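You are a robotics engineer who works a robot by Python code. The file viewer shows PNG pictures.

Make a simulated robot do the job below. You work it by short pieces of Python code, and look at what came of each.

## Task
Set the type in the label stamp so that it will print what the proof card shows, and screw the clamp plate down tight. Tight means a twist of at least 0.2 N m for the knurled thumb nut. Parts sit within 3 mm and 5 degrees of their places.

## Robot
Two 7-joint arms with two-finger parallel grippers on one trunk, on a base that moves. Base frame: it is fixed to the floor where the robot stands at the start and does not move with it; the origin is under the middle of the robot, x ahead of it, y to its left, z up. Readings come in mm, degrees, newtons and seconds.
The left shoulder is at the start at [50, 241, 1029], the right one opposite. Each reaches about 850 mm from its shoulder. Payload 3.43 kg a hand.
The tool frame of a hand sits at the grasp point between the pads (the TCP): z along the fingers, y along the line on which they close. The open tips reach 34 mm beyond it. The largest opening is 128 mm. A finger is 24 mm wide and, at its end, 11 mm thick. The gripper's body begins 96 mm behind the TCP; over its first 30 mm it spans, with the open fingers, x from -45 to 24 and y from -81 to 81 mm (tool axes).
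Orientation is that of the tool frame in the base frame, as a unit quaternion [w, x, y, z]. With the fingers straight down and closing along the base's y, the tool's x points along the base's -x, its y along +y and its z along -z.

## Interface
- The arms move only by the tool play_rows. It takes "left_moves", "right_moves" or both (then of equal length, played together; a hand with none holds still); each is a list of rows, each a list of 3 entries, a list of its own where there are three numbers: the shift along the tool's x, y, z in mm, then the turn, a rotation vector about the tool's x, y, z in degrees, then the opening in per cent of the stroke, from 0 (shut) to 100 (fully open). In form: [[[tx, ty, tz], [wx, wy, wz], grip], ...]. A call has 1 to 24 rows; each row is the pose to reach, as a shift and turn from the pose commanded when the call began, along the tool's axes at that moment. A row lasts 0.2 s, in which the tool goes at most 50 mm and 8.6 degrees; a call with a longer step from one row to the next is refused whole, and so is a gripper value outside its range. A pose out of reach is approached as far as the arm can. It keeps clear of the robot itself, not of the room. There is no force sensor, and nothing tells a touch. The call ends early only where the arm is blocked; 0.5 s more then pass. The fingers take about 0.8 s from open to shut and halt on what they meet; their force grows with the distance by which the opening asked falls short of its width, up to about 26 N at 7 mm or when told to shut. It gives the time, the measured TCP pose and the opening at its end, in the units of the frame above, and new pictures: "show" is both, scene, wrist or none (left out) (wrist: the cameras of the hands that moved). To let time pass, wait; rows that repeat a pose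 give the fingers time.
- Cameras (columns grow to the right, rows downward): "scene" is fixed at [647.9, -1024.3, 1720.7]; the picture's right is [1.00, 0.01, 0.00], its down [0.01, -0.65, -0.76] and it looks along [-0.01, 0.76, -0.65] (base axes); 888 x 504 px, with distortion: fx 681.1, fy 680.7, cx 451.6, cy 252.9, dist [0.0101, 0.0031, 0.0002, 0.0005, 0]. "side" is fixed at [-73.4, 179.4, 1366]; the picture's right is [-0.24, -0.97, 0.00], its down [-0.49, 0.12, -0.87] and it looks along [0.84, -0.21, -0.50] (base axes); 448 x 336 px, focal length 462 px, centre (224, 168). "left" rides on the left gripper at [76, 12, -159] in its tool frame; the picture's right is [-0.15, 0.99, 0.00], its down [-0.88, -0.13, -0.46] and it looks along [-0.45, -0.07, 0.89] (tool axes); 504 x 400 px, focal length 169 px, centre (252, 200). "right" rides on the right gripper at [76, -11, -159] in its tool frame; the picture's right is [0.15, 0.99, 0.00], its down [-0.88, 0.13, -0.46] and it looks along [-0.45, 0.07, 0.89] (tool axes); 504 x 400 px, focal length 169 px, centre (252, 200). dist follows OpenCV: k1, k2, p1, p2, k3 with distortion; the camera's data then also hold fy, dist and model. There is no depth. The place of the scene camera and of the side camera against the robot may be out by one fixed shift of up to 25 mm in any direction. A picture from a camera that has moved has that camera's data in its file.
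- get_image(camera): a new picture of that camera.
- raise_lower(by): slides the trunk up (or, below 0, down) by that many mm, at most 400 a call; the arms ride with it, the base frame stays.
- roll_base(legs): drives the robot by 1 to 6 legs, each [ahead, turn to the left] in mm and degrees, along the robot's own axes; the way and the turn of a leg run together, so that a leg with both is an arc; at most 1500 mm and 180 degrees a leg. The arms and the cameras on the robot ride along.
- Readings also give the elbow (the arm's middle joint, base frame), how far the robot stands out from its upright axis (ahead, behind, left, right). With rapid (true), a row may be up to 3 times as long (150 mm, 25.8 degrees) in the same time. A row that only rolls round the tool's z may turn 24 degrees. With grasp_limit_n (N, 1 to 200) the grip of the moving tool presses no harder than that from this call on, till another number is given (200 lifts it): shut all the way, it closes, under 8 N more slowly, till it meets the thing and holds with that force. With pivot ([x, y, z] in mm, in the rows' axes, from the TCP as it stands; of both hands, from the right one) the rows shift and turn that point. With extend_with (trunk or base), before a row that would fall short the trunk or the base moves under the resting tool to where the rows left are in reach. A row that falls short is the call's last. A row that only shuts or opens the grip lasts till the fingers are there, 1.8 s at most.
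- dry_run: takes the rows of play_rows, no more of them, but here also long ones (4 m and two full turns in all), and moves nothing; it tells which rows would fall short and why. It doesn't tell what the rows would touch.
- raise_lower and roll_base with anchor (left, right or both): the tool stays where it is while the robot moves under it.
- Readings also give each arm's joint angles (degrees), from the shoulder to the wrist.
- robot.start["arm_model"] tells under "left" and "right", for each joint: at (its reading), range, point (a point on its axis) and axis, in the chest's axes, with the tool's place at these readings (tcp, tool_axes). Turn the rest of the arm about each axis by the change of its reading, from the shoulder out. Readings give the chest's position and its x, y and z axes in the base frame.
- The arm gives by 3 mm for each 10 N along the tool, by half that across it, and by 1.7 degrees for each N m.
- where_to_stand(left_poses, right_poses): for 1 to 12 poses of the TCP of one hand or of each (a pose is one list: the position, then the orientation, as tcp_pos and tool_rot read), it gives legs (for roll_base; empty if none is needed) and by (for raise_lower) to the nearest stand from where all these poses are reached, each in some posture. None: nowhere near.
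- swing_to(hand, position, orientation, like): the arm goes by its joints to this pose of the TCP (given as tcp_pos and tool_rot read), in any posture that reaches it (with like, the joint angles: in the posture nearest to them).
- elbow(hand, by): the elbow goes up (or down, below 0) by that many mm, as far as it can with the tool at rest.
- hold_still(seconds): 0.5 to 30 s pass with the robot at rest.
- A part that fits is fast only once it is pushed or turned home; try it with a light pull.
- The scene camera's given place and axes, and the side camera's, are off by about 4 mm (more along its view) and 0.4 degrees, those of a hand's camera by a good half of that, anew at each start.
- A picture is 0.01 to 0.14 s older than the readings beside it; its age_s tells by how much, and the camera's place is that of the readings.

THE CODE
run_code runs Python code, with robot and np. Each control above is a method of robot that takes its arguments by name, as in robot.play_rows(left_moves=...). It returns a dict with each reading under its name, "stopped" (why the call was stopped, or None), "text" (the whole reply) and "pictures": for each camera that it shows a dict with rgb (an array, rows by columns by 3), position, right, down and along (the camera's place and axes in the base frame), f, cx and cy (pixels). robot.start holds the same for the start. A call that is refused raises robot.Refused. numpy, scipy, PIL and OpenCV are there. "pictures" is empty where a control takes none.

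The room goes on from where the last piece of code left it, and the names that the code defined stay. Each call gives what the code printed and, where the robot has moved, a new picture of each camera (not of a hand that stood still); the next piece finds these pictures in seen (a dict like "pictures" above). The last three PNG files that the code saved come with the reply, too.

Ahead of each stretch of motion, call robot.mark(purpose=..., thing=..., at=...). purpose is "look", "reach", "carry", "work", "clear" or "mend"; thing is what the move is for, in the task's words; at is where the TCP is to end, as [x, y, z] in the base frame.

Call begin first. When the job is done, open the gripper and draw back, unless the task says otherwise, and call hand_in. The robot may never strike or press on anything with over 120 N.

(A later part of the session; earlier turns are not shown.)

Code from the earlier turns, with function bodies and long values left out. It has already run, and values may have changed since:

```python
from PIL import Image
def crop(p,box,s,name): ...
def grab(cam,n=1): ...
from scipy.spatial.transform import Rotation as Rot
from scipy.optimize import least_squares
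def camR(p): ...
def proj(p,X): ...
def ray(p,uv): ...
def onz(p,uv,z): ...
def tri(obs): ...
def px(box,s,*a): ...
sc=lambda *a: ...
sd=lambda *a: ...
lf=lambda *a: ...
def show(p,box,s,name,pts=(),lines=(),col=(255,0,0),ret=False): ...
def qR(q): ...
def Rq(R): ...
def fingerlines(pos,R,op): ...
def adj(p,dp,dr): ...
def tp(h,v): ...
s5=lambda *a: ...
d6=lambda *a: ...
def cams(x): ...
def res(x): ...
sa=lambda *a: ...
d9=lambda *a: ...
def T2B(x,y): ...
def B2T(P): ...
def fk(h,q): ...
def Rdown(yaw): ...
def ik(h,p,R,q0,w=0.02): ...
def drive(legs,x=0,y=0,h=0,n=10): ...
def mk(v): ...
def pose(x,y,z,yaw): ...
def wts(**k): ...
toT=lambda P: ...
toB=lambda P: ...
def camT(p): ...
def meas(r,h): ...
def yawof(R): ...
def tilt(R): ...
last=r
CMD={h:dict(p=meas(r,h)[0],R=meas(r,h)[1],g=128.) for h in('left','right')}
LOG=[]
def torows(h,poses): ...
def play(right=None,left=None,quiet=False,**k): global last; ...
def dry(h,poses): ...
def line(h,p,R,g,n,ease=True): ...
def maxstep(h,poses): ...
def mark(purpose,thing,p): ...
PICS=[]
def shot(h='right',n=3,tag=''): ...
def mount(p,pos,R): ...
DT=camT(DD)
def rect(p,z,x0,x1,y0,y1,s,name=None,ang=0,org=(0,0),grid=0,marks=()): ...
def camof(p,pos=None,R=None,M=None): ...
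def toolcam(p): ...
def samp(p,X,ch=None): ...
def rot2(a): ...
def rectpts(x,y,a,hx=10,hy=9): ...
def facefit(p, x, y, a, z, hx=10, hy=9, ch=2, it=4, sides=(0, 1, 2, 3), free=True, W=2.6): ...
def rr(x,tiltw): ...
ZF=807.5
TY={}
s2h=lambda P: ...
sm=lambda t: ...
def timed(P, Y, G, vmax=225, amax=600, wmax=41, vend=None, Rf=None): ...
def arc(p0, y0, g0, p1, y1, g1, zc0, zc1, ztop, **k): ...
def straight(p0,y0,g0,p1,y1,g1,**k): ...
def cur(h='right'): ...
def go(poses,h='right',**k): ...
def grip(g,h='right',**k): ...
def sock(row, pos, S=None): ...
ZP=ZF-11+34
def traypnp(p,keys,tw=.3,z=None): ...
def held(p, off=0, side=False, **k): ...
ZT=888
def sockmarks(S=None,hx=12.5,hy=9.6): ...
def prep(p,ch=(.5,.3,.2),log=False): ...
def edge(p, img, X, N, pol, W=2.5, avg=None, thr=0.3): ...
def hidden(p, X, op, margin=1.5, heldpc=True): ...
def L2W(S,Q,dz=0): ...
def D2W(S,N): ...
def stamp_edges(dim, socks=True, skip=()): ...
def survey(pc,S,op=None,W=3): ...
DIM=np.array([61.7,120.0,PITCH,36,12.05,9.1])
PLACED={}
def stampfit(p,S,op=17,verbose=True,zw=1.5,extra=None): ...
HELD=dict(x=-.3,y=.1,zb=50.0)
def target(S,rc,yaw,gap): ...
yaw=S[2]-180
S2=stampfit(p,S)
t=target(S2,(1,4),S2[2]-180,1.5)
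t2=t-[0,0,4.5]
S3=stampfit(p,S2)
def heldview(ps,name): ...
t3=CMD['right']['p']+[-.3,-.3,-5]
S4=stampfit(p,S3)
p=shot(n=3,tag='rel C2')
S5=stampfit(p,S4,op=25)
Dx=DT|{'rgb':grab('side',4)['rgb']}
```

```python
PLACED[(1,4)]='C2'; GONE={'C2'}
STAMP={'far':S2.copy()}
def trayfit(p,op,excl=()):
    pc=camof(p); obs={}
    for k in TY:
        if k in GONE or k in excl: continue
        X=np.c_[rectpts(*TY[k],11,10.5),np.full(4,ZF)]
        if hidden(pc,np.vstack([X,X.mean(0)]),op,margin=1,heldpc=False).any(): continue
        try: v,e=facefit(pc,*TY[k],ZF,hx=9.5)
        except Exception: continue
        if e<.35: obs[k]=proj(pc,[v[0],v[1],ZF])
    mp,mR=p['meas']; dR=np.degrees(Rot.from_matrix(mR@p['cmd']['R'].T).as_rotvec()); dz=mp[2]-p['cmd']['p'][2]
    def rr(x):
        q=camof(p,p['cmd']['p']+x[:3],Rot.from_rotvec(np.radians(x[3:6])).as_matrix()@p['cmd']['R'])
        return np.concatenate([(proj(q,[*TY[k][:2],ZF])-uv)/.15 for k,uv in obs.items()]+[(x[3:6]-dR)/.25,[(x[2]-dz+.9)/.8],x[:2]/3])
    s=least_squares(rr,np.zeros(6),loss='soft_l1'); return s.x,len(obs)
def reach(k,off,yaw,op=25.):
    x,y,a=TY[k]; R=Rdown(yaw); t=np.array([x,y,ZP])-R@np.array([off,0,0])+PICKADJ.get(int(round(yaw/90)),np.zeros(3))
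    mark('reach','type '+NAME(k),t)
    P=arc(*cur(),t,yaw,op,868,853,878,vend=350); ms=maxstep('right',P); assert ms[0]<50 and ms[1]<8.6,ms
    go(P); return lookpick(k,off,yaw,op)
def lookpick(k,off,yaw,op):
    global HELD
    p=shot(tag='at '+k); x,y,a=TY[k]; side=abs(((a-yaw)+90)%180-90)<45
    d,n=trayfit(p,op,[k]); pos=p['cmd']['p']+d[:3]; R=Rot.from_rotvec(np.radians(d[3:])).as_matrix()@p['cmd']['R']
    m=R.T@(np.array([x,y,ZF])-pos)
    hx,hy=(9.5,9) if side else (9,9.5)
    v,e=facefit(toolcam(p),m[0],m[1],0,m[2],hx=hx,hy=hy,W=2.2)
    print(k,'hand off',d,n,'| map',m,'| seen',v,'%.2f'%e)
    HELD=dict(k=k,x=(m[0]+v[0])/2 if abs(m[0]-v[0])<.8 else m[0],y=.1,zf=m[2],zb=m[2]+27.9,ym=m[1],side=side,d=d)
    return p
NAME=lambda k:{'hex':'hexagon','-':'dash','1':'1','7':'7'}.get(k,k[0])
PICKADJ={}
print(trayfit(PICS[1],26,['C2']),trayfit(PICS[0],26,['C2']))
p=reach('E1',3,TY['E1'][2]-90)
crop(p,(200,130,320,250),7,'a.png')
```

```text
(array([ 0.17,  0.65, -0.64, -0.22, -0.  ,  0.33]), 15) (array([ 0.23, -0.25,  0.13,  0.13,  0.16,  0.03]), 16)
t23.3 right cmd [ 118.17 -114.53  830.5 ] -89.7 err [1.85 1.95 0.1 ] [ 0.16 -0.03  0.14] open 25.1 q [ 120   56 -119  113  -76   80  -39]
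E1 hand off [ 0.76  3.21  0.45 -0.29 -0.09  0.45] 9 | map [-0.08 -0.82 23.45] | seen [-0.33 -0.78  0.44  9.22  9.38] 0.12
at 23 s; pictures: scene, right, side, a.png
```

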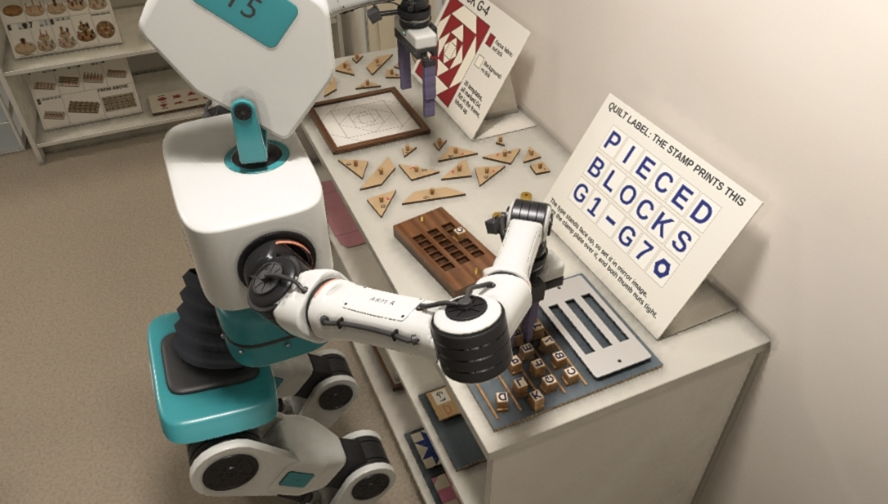

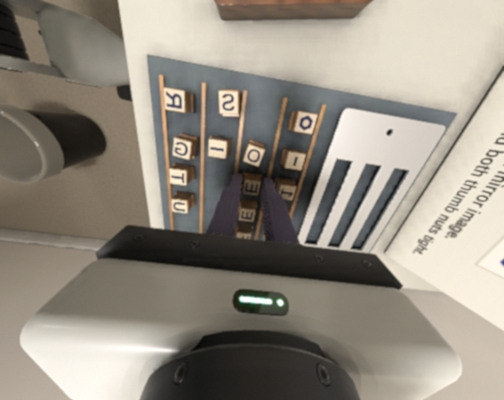

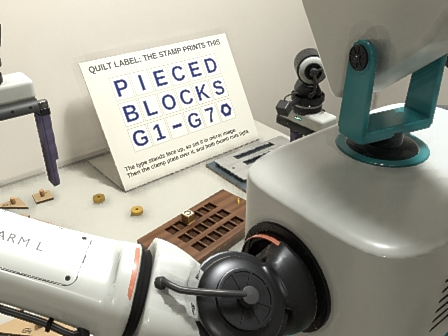

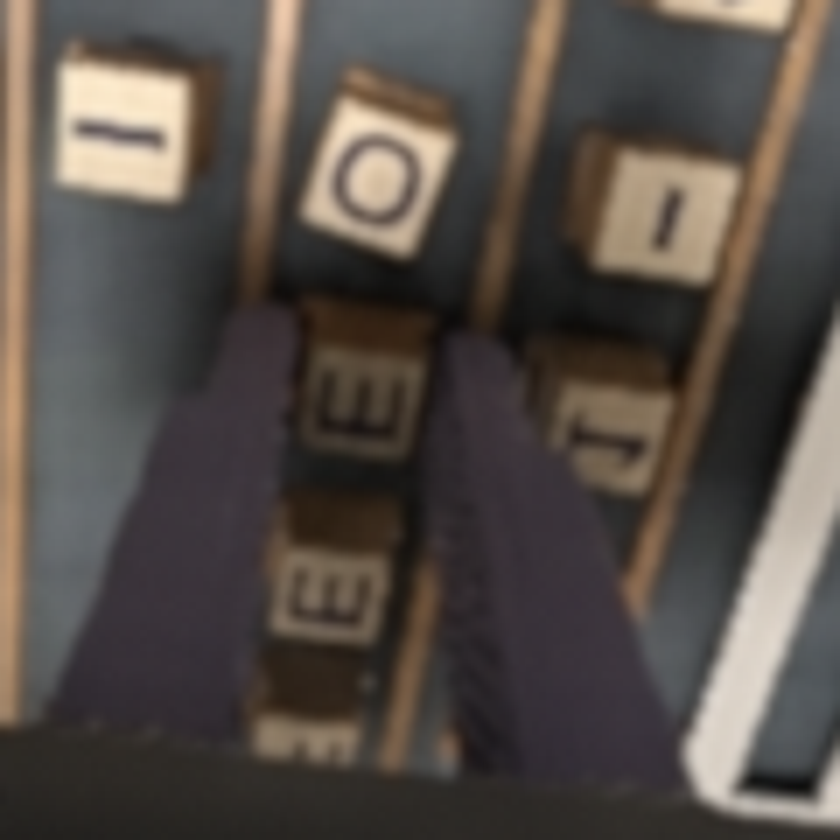

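```python
print(last['text'])
for h,c,mp,mR,q in LOG:
    if h=='right':
        a,B,_=fk('right',q); print(c['p'],mp-c['p'],np.degrees(Rot.from_matrix(mR@c['R'].T).as_rotvec()),'fk',a+[-301.5,160.2,1029]-c['p'])
for q in PICS: print(q['tag'],q['position']-camof(q)['position'])
```

```text
time: 23.3
left_tcp_pos: [562.6, 370.9, 1001.5]
left_tool_rot: [0.0, -0.213, 0.977, 0.0]
left_opening: 127.9
left_joint angles: [124.6, 51.1, -102.0, 85.2, -69.6, 106.9, -145.1]
left_elbow: [278.5, 404.3, 1143.8]
right_tcp_pos: [764.0, -187.4, 830.6]
right_tool_rot: [-0.001, 0.537, 0.844, 0.001]
right_opening: 25.1
right_joint angles: [119.8, 56.2, -119.3, 112.8, -76.5, 80.2, -39.2]
right_elbow: [670.5, -471.5, 1111.7]
right joints allow a turn about the tool's z of: [210.0, -130.0]
trunk travel left (down, up): [-200.0, 201.0]
robot x, y, heading: [267.2, -114.8, 24.9]
stands out: [517.0, 280.0, 536.0, 560.0]
chest position: [270.8, -115.6, 1028.2]
chest axes: [[0.9093, 0.4162, -0.0001], [-0.4162, 0.9093, 0.0], [0.0001, 0.0, 1.0]]
[  31. -178.  885.] [ 0.86 -0.57  1.4 ] [ 0.18  0.15 -0.17] fk [-1.33  2.02  0.63]
[  31.89 -179.44  830.5 ] [ 0.14 -0.43  0.1 ] [-0.16  0.02  0.06] fk [-1.4   3.17 -0.33]
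[  31.89 -179.44  830.5 ] [ 0.1  -0.52  0.  ] [-0.16  0.02  0.06] fk [-1.75  3.17 -0.82]
[140.69 179.87 858.3 ] [-1.19 -0.57 -0.6 ] [ 0.18 -0.37 -0.13] fk [-2.26  2.27  1.15]
[138.77 182.26 854.46] [-0.96 -0.42 -0.16] [ 0.18 -0.37  0.09] fk [-2.16  2.98  1.05]
[138.71 181.74 849.29] [-0.38  0.29 -0.69] [ 0.18 -0.37  0.09] fk [-1.71  3.24  1.31]
[138.41 181.44 844.29] [-0.33 -1.16 -0.59] [ 0.11 -0.02  0.23] fk [-1.78  3.12 -0.28]
[138.41 181.44 842.49] [-0.28 -1.29  0.71] [ 0.11 -0.02 -0.02] fk [-1.66  2.96  1.8 ]
[138.41 181.44 842.49] [-0.02 -0.97  0.31] [ 0.11 -0.02 -0.02] fk [-2.1   3.12  0.84]
[ 118.17 -114.53  830.5 ] [1.85 1.95 0.1 ] [ 0.16 -0.03  0.14] fk [-1.37  5.61  1.49]
look C [ 0.27 -1.92  2.1 ]
at C2 [-0.06  0.68  0.7 ]
C2 gripped [-0.1   0.59  0.6 ]
hover C2 [-3.86 -0.73  1.  ]
hover2 C2 [-1.99 -0.11  1.14]
in C2 [-2.45 -1.45  1.81]
in2 C2 [-1.3  -1.21  1.11]
in3 C2 [-0.77 -1.01  0.11]
rel C2 [-0.57 -0.33  0.11]
at E1 [-1.37  1.98  0.1 ]
at 23 s; pictures: none, as the robot has not moved
```

```python
p=lookpick('E1',3,yaw,25); print(p['position']-camof(p)['position'], robot.get_image(camera='right').keys())
```

```text
E1 hand off [ 0.77  3.22  0.46 -0.29 -0.09  0.45] 9 | map [-0.09 -0.83 23.46] | seen [-0.37 -0.77  0.34  9.28  9.39] 0.11
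[-1.37  1.98  0.1 ] dict_keys(['stopped', 'text', 'taken', 'pictures'])
at 23 s; pictures: none, as the robot has not moved
```

```python
c=CMD['right']; go([(c['p']+c['R']@np.array([-2.8,-.6,0])+[0,0,-.5],c['R'],25)])
p=lookpick('E1',3,yaw,25)
def carry(rc,yawoff,cls,gap=4):
    k=HELD['k']; r=grip(8); w=r['right_opening']; assert 15.5<w<19.5,w
    GONE.add(k); S=STAMP[cls]; yaw=S[2]+yawoff; t=target(S,rc,yaw,gap)
    mark('carry','type '+NAME(k),t-[0,0,gap+9])
    P=arc(*cur(),t,yaw,8,ZP+35,878,ZT,vend=300); ms=maxstep('right',P); assert ms[0]<50 and ms[1]<8.6,ms
    go(P); return lookhover(rc,yawoff,S)
def lookhover(rc,yawoff,S,tag='hover'):
    p=shot(n=3,tag=tag+' '+HELD['k']); S=stampfit(p,S); d=target(S,rc,cur()[1],0)-CMD['right']['p']
    print('   to socket rim: world',d,'tool',CMD['right']['R'].T@d,'yaw err %.2f'%(S[2]+yawoff-cur()[1]))
    return S
STAMP['left']=np.array([106,164,9.5,802.2])
S=carry((1,3),-90,'left'); p=PICS[-1]
rect(camof(p),S[3],-70,70,-130,130,5,'b.png',ang=S[2],org=S[:2],marks=sockmarks(S,12.3,9.4)); heldview(PICS[-2:],'a.png')
```

```text
t23.8 right cmd [ 117.59 -117.34  830.  ] -89.7 err [1.01 1.89 0.2 ] [ 0.22 -0.13  0.07] open 25.1 q [ 120   57 -119  113  -77   80  -40]
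E1 hand off [ 1.43  2.35  0.5   0.25 -0.07  0.38] 10 | map [ 3.36 -0.85 23.02] | seen [ 3.25 -0.9   0.63  9.13  9.49] 0.10
t24.8 right cmd [ 117.59 -117.34  830.  ] -89.7 err [1.01 1.89 0.1 ] [ 0.22 -0.13  0.07] open 18.0 q [ 120   57 -119  113  -77   80  -40]
t27.2 right cmd [143.73 156.04 857.12] -80.5 err [0.09 1.71 1.68] [ 0.    0.   -0.05] open 18.0 q [ 114   10 -108   88  -66   78  -27]
stamp [106.87 162.2    9.37 800.72] n [9, 28, 18, 0, 34, 56, 40, 50] mad 0.17 sd [0.06 0.04 0.04 0.13]
   to socket rim: world [ 0.86 -1.89 -5.48] tool [-2.    0.53  5.48] yaw err -0.13
at 27 s; pictures: scene, right, side, b.png, a.png
```

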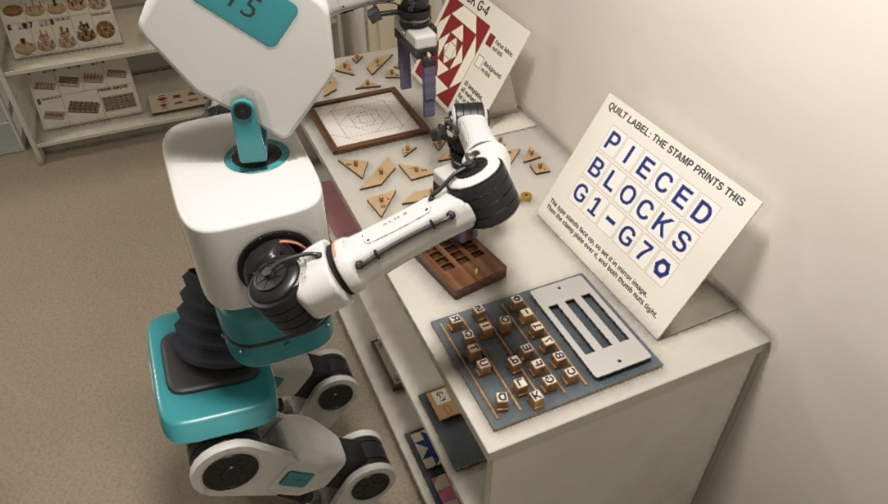

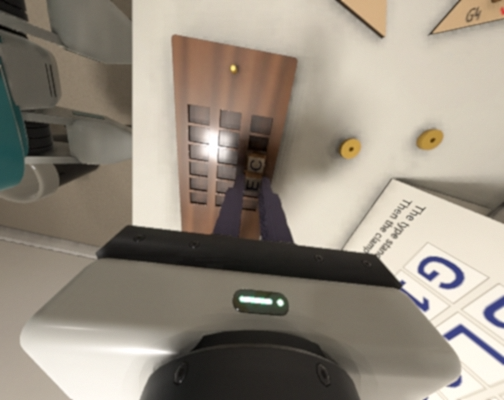

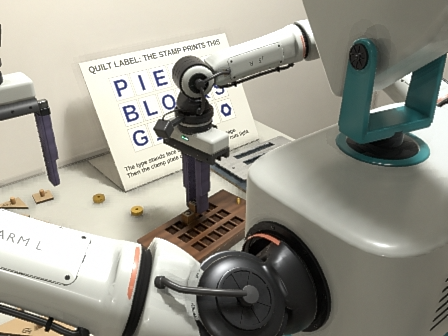

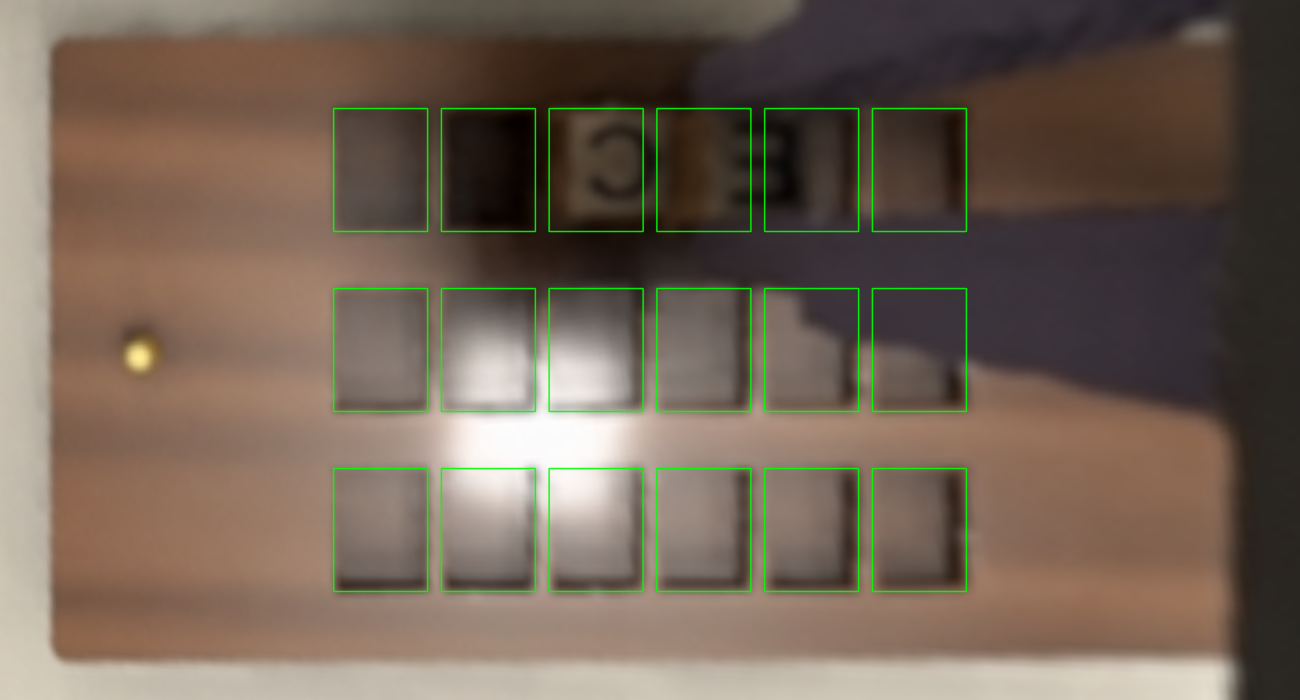

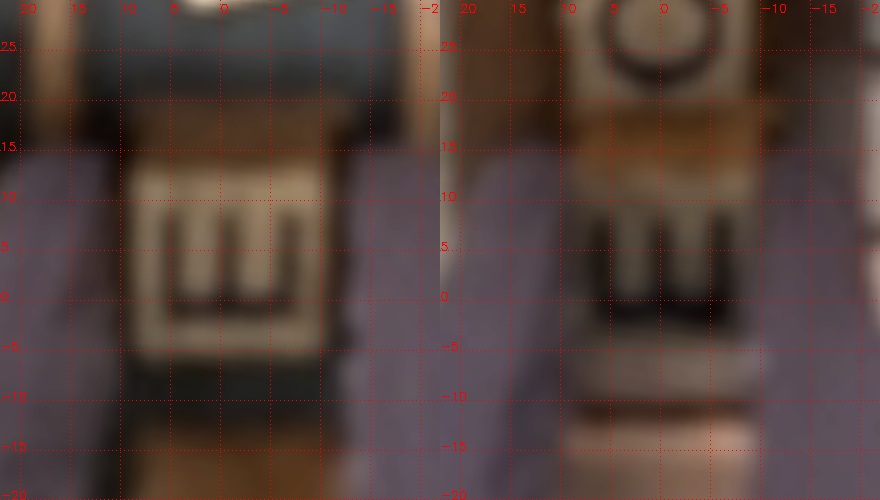

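```python
survey(camof(p),S,17,2)
print('C face',facefit(camof(p),*sock(1,4,S),S[2],S[3]+19.2,hx=9.5),sock(1,4,S))
def start_in(S,rc,yawoff,depth=3.):
    yaw=S[2]+yawoff; t=target(S,rc,yaw,0); c=CMD['right']; z=c['p'][2]
    R=Rdown(yaw); go([(np.r_[t[:2],max(t[2]+2.5,z-2)],R,8),(t+[0,0,-depth],R,8)])
    return lookhover(rc,yawoff,S,'in')
S_=start_in(S,(1,3),-90)
```

```text
+x 11 pos 62.45 ang 0.20  rms 0.17
-x 28 pos -62.28 ang -0.21  rms 0.15
+y 18 pos 119.98 ang 0.11  rms 0.04
s+x 36 pos 12.53 ang 0.09 pitch 35.785 rms 0.36
s-x 56 pos -12.32 ang -0.07 pitch 35.919 rms 0.29
s+y 47 pos 8.95 ang -0.13 pitch 21.700 rms 0.26
s-y 50 pos -9.38 ang 0.11 pitch 21.357 rms 0.23
C face (array([140.79, 179.46,   9.79,   9.66,   8.9 ]), 0.2554095843985814) [140.64 178.69]
t27.9 right cmd [144.58 154.15 848.63] -80.6 err [-0.39  0.79  1.27] [0.   0.   0.09] open 18.0 q [ 114   10 -110   89  -65   77  -28]
stamp [106.79 162.74   9.2  800.86] n [11, 28, 18, 0, 38, 56, 49, 50] mad 0.17 sd [0.07 0.04 0.06 0.14]
   to socket rim: world [-0.09  0.43  3.15] tool [ 0.44 -0.02 -3.15] yaw err -0.17
at 28 s; pictures: scene, right, side
```

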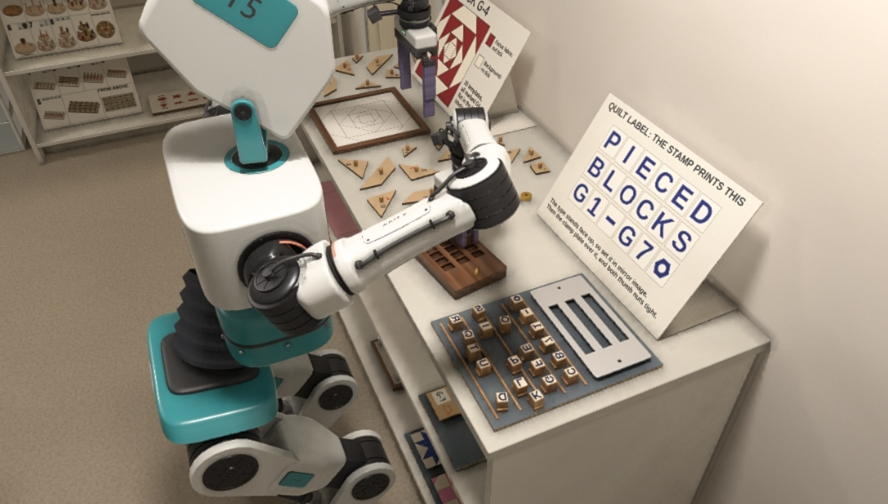

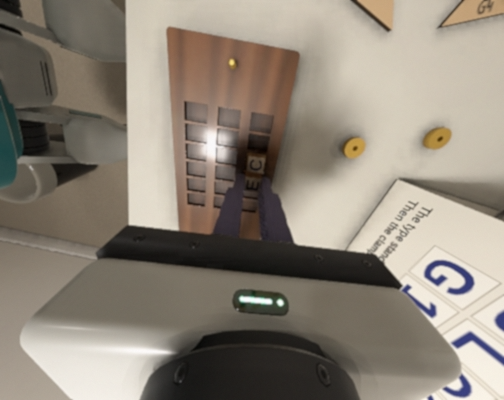

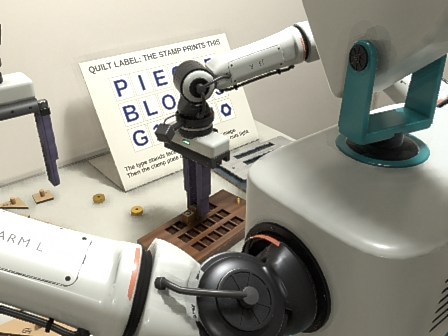

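```python
def seat(S,rc,yawoff,depth=9.6):
    c=CMD['right']; t=target(S,rc,cur()[1],0); d=t-c['p']; q=c['p']+np.r_[np.clip(d[:2]*.5,-.4,.4),d[2]-depth]
    go([((c['p']+q)/2,c['R'],8),(q,c['R'],8)])
    S=lookhover(rc,yawoff,S,'seat'); return S,(target(S,rc,cur()[1],0)-CMD['right']['p'])[2]
def release(rc,op=25):
    mark('clear','type '+NAME(HELD['k']),CMD['right']['p']); grip(op); PLACED[rc]=HELD['k']
STAMP['left']=S_.copy()
S5,dep=seat(S_,(1,3),-90)
if dep>7.5:
    release((1,3)); p=shot(tag='rel'); heldview(PICS[-3:],'a.png')
Dx=DT|{'rgb':grab('side',4)['rgb']}; show(Dx,(155,180,225,250),12,'c.png')
```

```text
t28.7 right cmd [144.54 154.37 842.18] -80.6 err [ 0.89 -0.32  0.12] [0.09 0.07 0.09] open 18.0 q [ 113   10 -110   88  -66   76  -28]
stamp [106.12 162.52   9.2  801.61] n [11, 27, 18, 0, 41, 56, 50, 52] mad 0.17 sd [0.06 0.03 0.05 0.11]
   to socket rim: world [-0.72 -0.01 10.35] tool [  0.11  -0.71 -10.35] yaw err -0.17
t29.5 right cmd [144.54 154.37 842.18] -80.6 err [ 1.16 -0.45  0.12] [0.09 0.07 0.09] open 24.7 q [ 113   10 -110   88  -66   76  -28]
at 30 s; pictures: scene, right, side, a.png, c.png
```

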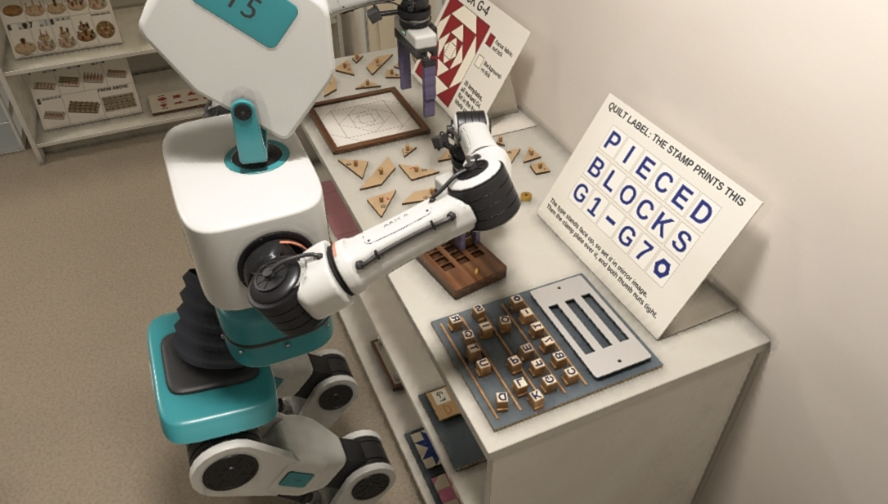

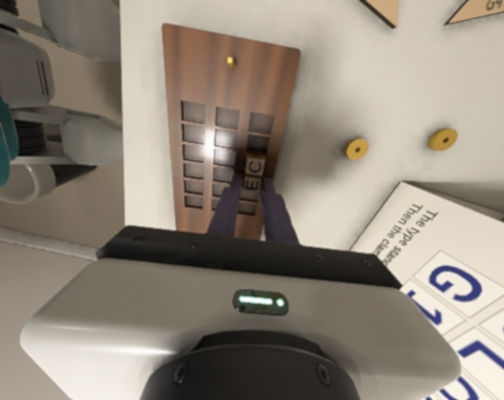

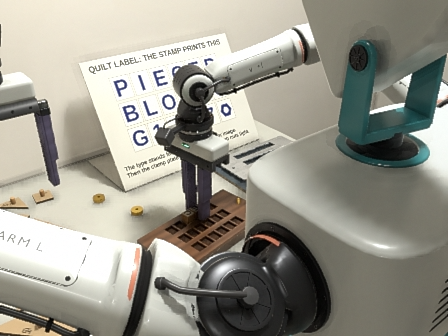

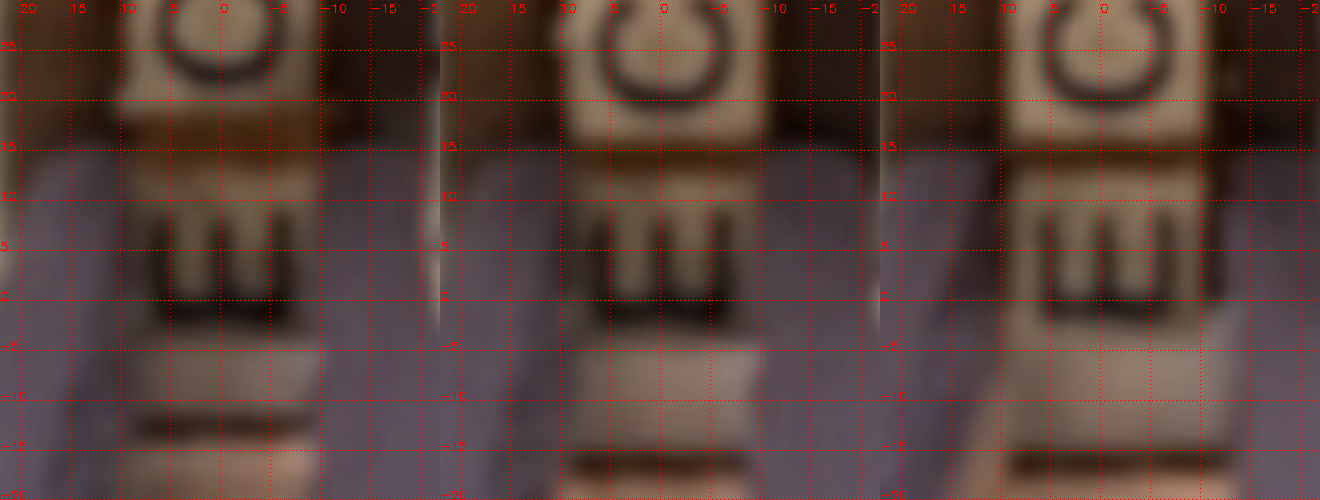

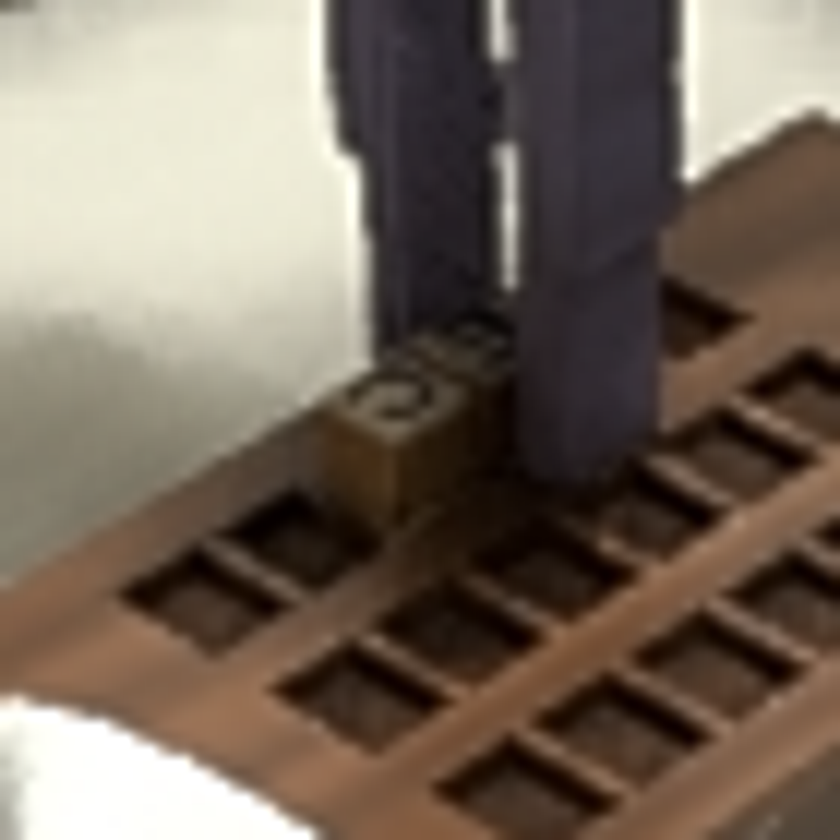

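```python
def reach(k,off,yaw,op=25.):
    x,y,a=TY[k]; R=Rdown(yaw); t=np.array([x,y,ZP])-R@np.array([off,0,0]); adj_=PICKADJ.get(int(round(yaw/90)),np.zeros(3))
    mark('reach','type '+NAME(k),t)
    P=arc(*cur(),t+adj_+[0,0,21],yaw,op,868,856,876,vend=450); ms=maxstep('right',P); assert ms[0]<50 and ms[1]<8.6,ms
    go(P,quiet=True); p=shot(tag='over '+k); d,n=trayfit(p,op,[k])
    pos=p['cmd']['p']+d[:3]; Rr=Rot.from_rotvec(np.radians(d[3:])).as_matrix()@R; m=Rr.T@(np.array([x,y,ZF])-pos)
    side=abs(((a-yaw)+90)%180-90)<45; hx,hy=(9.5,9) if side else (9,9.5)
    v,e=facefit(toolcam(p),m[0],m[1],0,m[2],hx=hx,hy=hy,W=2.4)
    print(k,'over: hand off',d,n,'| map',m,'| seen',v,'%.2f'%e)
    assert n>=3 and np.abs(v[:2]-m[:2]).max()<1.5 and abs(v[2])<4 and np.abs(d[:3]).max()<5
    q=p['cmd']['p']+R@np.array([v[0]-off,v[1]-.1,0]); q[2]=ZP-np.clip(d[2]+.3,-1.5,1.5)
    PICKADJ[int(round(yaw/90))]=np.r_[(q-t)[:2],0]*.7
    c=p['cmd']['p']; go([(np.r_[q[:2],c[2]-6],R,op),(np.r_[q[:2],q[2]+4],R,op),(q,R,op)])
    p=lookpick(k,off,yaw,op)
    assert abs(HELD['ym'])<2.2 and abs(HELD['x']-off)<1.8 and abs(HELD['zf']-23)<2.5
    return p
PICKADJ[-1]=np.array([-.7,-2,0])
p=reach('I',3,TY['I'][2]-90); crop(p,(200,130,320,250),6,'a.png')
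S=carry((1,2),-90,'left'); p=PICS[-1]
rect(camof(p),S[3],-70,70,-130,130,5,'b.png',ang=S[2],org=S[:2],marks=sockmarks(S,12.3,9.4));
```

```text
I over: hand off [ 0.12 -0.32 -2.19 -0.1  -0.3   0.46] 5 | map [ 5.38  0.42 41.81] | seen [ 5.71  0.27 -0.81  8.97  9.73] 0.19
t32.7 right cmd [ 75.41 -76.06 832.  ] -89.7 err [ 0.29 -0.5  -0.5 ] [-0.13 -0.22  0.14] open 24.7 q [ 122   55 -120  123  -76   78  -28]
I hand off [-0.12  0.14 -1.38 -0.15 -0.27  0.47] 5 | map [ 2.2   0.57 23.11] | seen [2.54 0.13 0.53 8.98 9.16] 0.22
t33.5 right cmd [ 75.41 -76.06 832.  ] -89.7 err [ 0.34 -0.63 -0.6 ] [-0.13 -0.22  0.14] open 17.9 q [ 122   55 -120  123  -76   78  -28]
t36.0 right cmd [147.78 134.23 855.88] -80.8 err [ 1.8   0.54 -0.38] [0.02 0.16 0.25] open 17.9 q [ 114   13 -109   90  -66   78  -29]
stamp [106.37 162.46   9.33 802.52] n [10, 28, 16, 10, 38, 56, 49, 51] mad 0.19 sd [0.06 0.03 0.04 0.07]
   to socket rim: world [-0.37 -0.18 -2.34] tool [-0.12 -0.39  2.34] yaw err 0.14
at 36 s; pictures: scene, right, side, a.png, b.png
```

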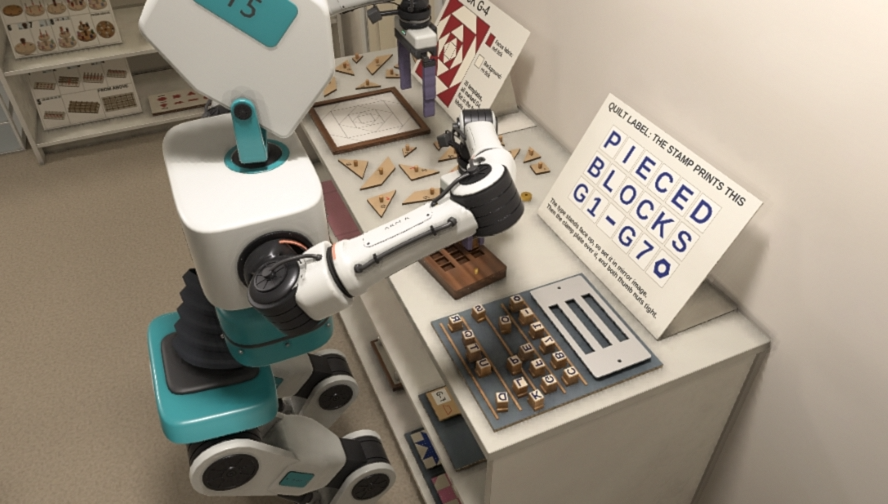

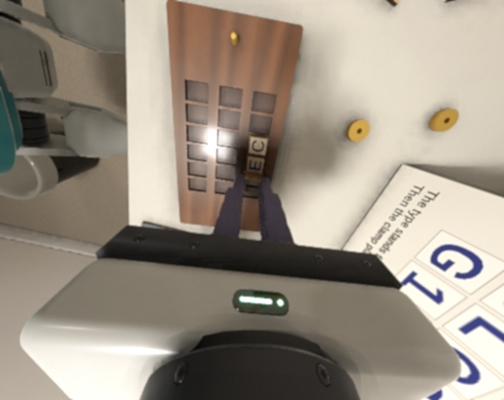

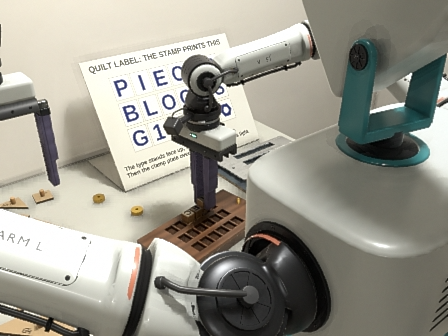

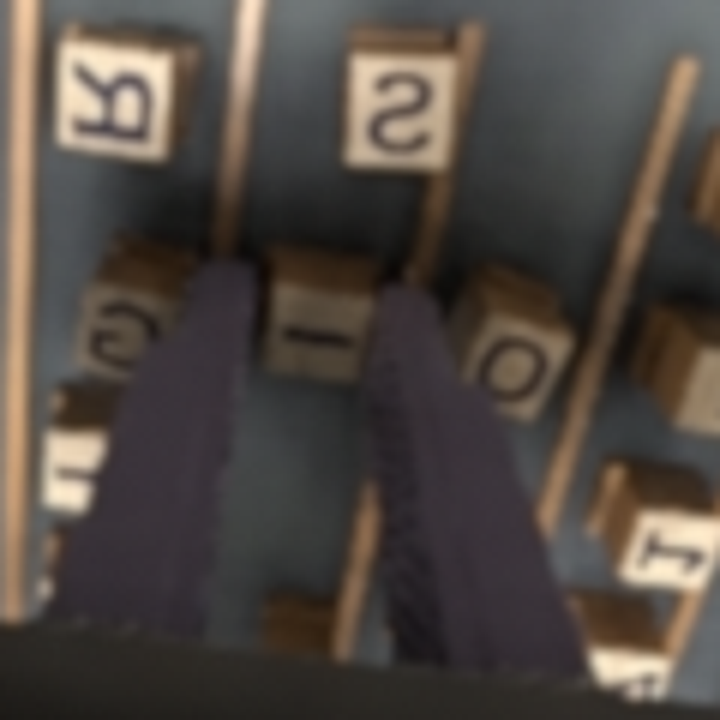

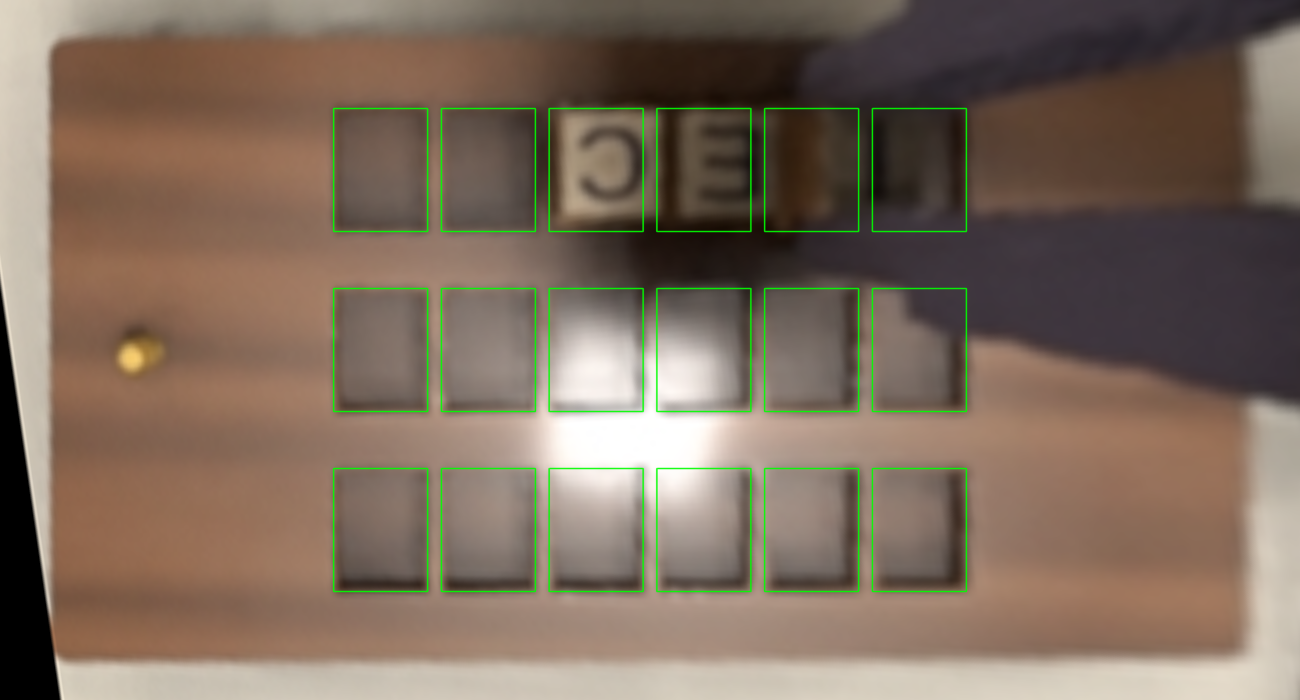

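```python
def finish(S,rc,yawoff,cls):
    S=start_in(S,rc,yawoff); dep=(target(S,rc,cur()[1],0)-CMD['right']['p'])[2]
    assert dep>1.9,('did not enter',dep)
    STAMP[cls]=np.r_[(STAMP[cls][:2]+S[:2])/2,(STAMP[cls][2]+S[2])/2,801.8]
    S,dep=seat(S,rc,yawoff); assert dep>7.8,('not seated',dep)
    release(rc)
_carry=carry
def carry(rc,yawoff,cls,gap=4.5): return _carry(rc,yawoff,cls,gap)
finish(S,(1,2),-90,'left')
p=reach('P',3,TY['P'][2]-90); crop(p,(200,130,320,250),6,'a.png')
S=carry((1,1),-90,'left'); p=PICS[-1]
rect(camof(p),S[3],-70,70,-130,130,5,'b.png',ang=S[2],org=S[:2],marks=sockmarks(S,12.3,9.4));
```

```text
t36.7 right cmd [147.42 134.05 850.54] -80.7 err [ 0.35 -0.1  -0.74] [0.02 0.16 0.12] open 17.9 q [ 114   13 -110   90  -66   77  -29]
stamp [105.75 162.13   9.34 802.54] n [10, 28, 13, 10, 39, 56, 45, 51] mad 0.18 sd [0.06 0.04 0.04 0.1 ]
   to socket rim: world [-0.62 -0.33  3.01] tool [-0.22 -0.66 -3.01] yaw err 0.01
t37.4 right cmd [147.11 133.88 843.95] -80.7 err [ 2.32  1.28 -0.05] [0.02 0.16 0.12] open 17.9 q [ 113   13 -110   91  -67   77  -29]
stamp [105.98 162.42   9.2  802.33] n [13, 27, 10, 10, 38, 56, 48, 54] mad 0.17 sd [0.05 0.04 0.04 0.08]
   to socket rim: world [-0.13  0.03  9.4 ] tool [ 0.05 -0.13 -9.4 ] yaw err -0.13
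t38.2 right cmd [147.11 133.88 843.95] -80.7 err [ 2.29  0.97 -0.15] [0.02 0.16 0.12] open 24.7 q [ 113   13 -110   91  -67   77  -29]
P over: hand off [ 2.3  -0.88 -0.45  0.18 -0.04  0.27] 14 | map [ 0.72 -0.87 43.55] | seen [ 0.84 -0.77  1.22  9.    9.56] 0.18
t42.5 right cmd [  80.18 -165.1   830.65] -176.6 err [-0.56  0.29 -0.25] [ 0.23 -0.04  0.05] open 24.7 q [ 126   69 -124  120  -80   84   43]
P hand off [ 2.49 -1.9  -0.39  0.17 -0.06  0.32] 12 | map [ 2.76 -1.09 22.77] | seen [ 2.79 -1.09  0.55  9.08  9.32] 0.18
t43.3 right cmd [  80.18 -165.1   830.65] -176.6 err [-0.65  0.33 -0.35] [ 0.23 -0.04  0.05] open 18.0 q [ 126   69 -124  120  -80   84   43]
t47.0 right cmd [150.82 112.31 856.97] -80.7 err [ 1.99 -1.46 -0.77] [0.25 0.05 0.08] open 18.0 q [ 110   18 -104   92  -72   82  -29]
stamp [105.88 163.19   9.16 802.29] n [16, 25, 0, 10, 40, 56, 51, 52] mad 0.19 sd [0.06 0.08 0.05 0.18]
   to socket rim: world [-0.47  0.67 -4.01] tool [ 0.74 -0.36  4.01] yaw err -0.11
at 47 s; pictures: scene, right, side, a.png, b.png
```

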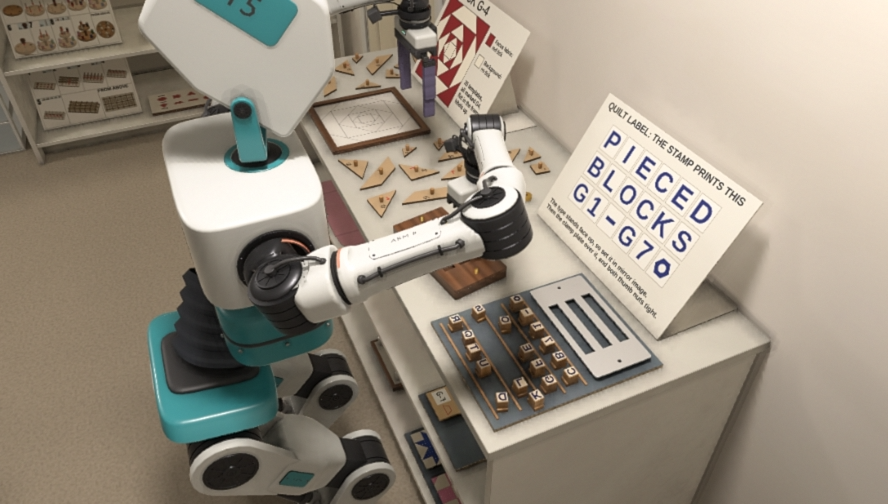

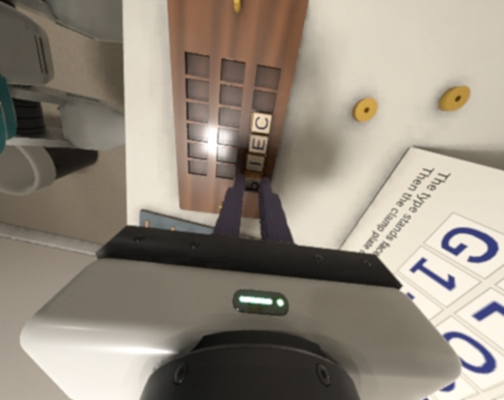

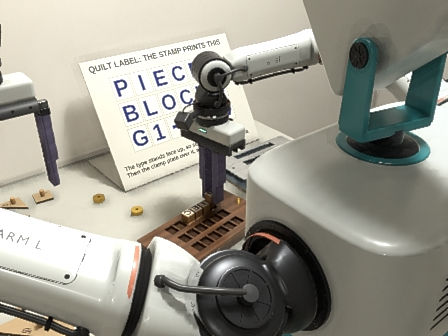

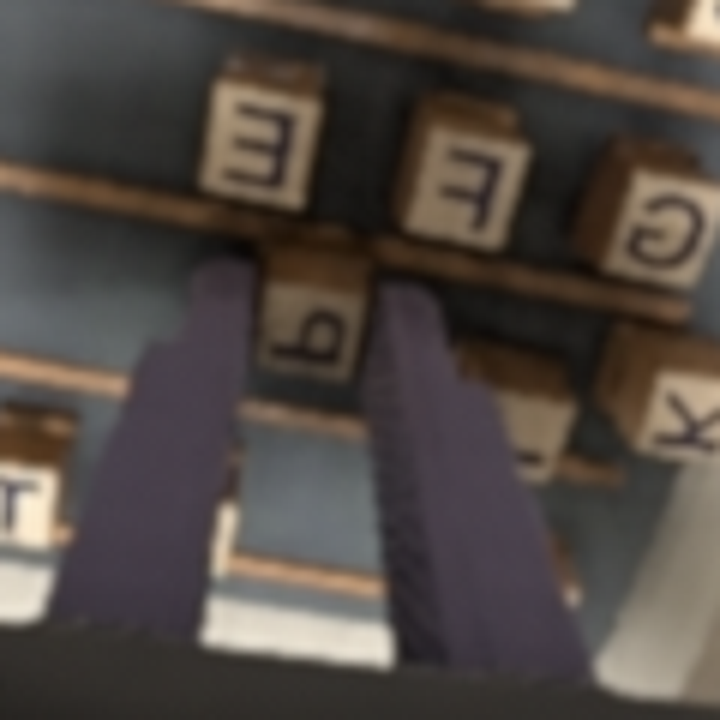

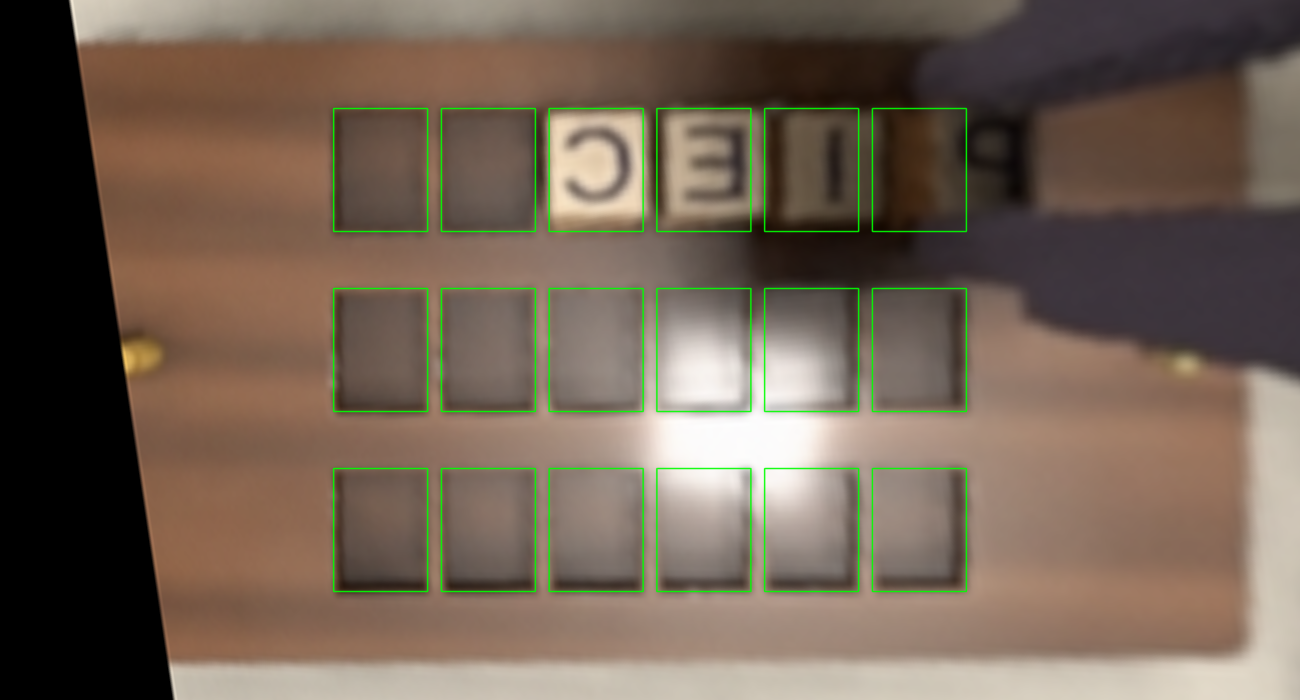

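```python
finish(S,(1,1),-90,'left')
DIM[:2]=62.1,120.15
def faces(p,S,op,hf=19.3):
    pc=camof(p); out={}
    for rc in PLACED:
        if rc not in p.get('placed',PLACED): continue
        X=np.c_[rectpts(*sock(*rc,S),S[2],10,9.5),np.full(4,S[3]+hf)]
        if hidden(pc,np.vstack([X,X.mean(0)]),op,margin=0).any(): continue
        try: v,e=facefit(pc,*sock(*rc,S),S[2],S[3]+hf,hx=9.5,W=1.8)
        except Exception: continue
        if e<.35: out[rc]=proj(pc,[v[0],v[1],S[3]+hf])
    return out
for q in PICS:
    if q['tag'] in('hover E1','in E1','hover I','in I','hover P','in P','seat P'):
        keep=dict(PLACED); n={'E1':1,'I':2,'P':3}[q['tag'].split()[1]]; PLACED=dict(list(keep.items())[:n])
        Sq=stampfit(q,STAMP['left'],verbose=False); F=faces(q,Sq,18); pc=camof(q)
        print(q['tag'],Sq,{rc:[((onz(pc,uv,Sq[3]+h)[:2]-sock(*rc,Sq))@rot2(Sq[2])).round(2) for h in(19.3,)] for rc,uv in F.items()})
        PLACED=keep
```

```text
t47.9 right cmd [150.35 112.98 849.96] -80.8 err [ 1.79  0.71 -0.86] [0.18 0.14 0.03] open 18.0 q [ 110   18 -105   92  -71   81  -29]
stamp [105.64 161.91   9.08 802.17] n [14, 25, 0, 10, 42, 56, 49, 52] mad 0.20 sd [0.05 0.08 0.04 0.14]
   to socket rim: world [-0.31 -1.34  2.88] tool [-1.28 -0.52 -2.88] yaw err -0.08
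t48.6 right cmd [150.19 112.58 843.25] -80.8 err [ 0.89 -0.72  0.55] [ 0.16 -0.02  0.03] open 18.0 q [ 110   18 -106   93  -71   80  -29]
stamp [105.58 162.5    9.05 801.72] n [19, 25, 0, 10, 43, 56, 54, 52] mad 0.20 sd [0.05 0.07 0.04 0.12]
   to socket rim: world [-0.24 -0.38  9.15] tool [-0.34 -0.3  -9.15] yaw err -0.11
t49.4 right cmd [150.19 112.58 843.25] -80.8 err [0.04 0.55 1.65] [ 0.23 -0.11  0.03] open 24.9 q [ 110   18 -106   93  -72   80  -28]
hover E1 [106.81 162.11   9.48 800.46] {}
in E1 [106.74 162.65   9.3  800.6 ] {(1, 4): [array([0.21, 0.48])]}
hover I [106.29 162.39   9.45 802.28] {(1, 4): [array([0.24, 0.08])]}
in I [105.56 162.04   9.53 802.2 ] {(1, 4): [array([0.29, 0.09])]}
hover P [105.85 163.22   9.3  802.14] {(1, 4): [array([0.01, 0.3 ])], (1, 3): [array([0.07, 0.57])], (1, 2): [array([-0.23,  0.61])]}
in P [105.63 161.96   9.23 801.99] {(1, 4): [array([-0.04,  0.33])], (1, 3): [array([0.06, 0.65])]}
seat P [105.55 162.54   9.18 801.53] {(1, 4): [array([0.01, 0.35])], (1, 3): [array([0.07, 0.68])]}
at 49 s; pictures: scene, right, side
```

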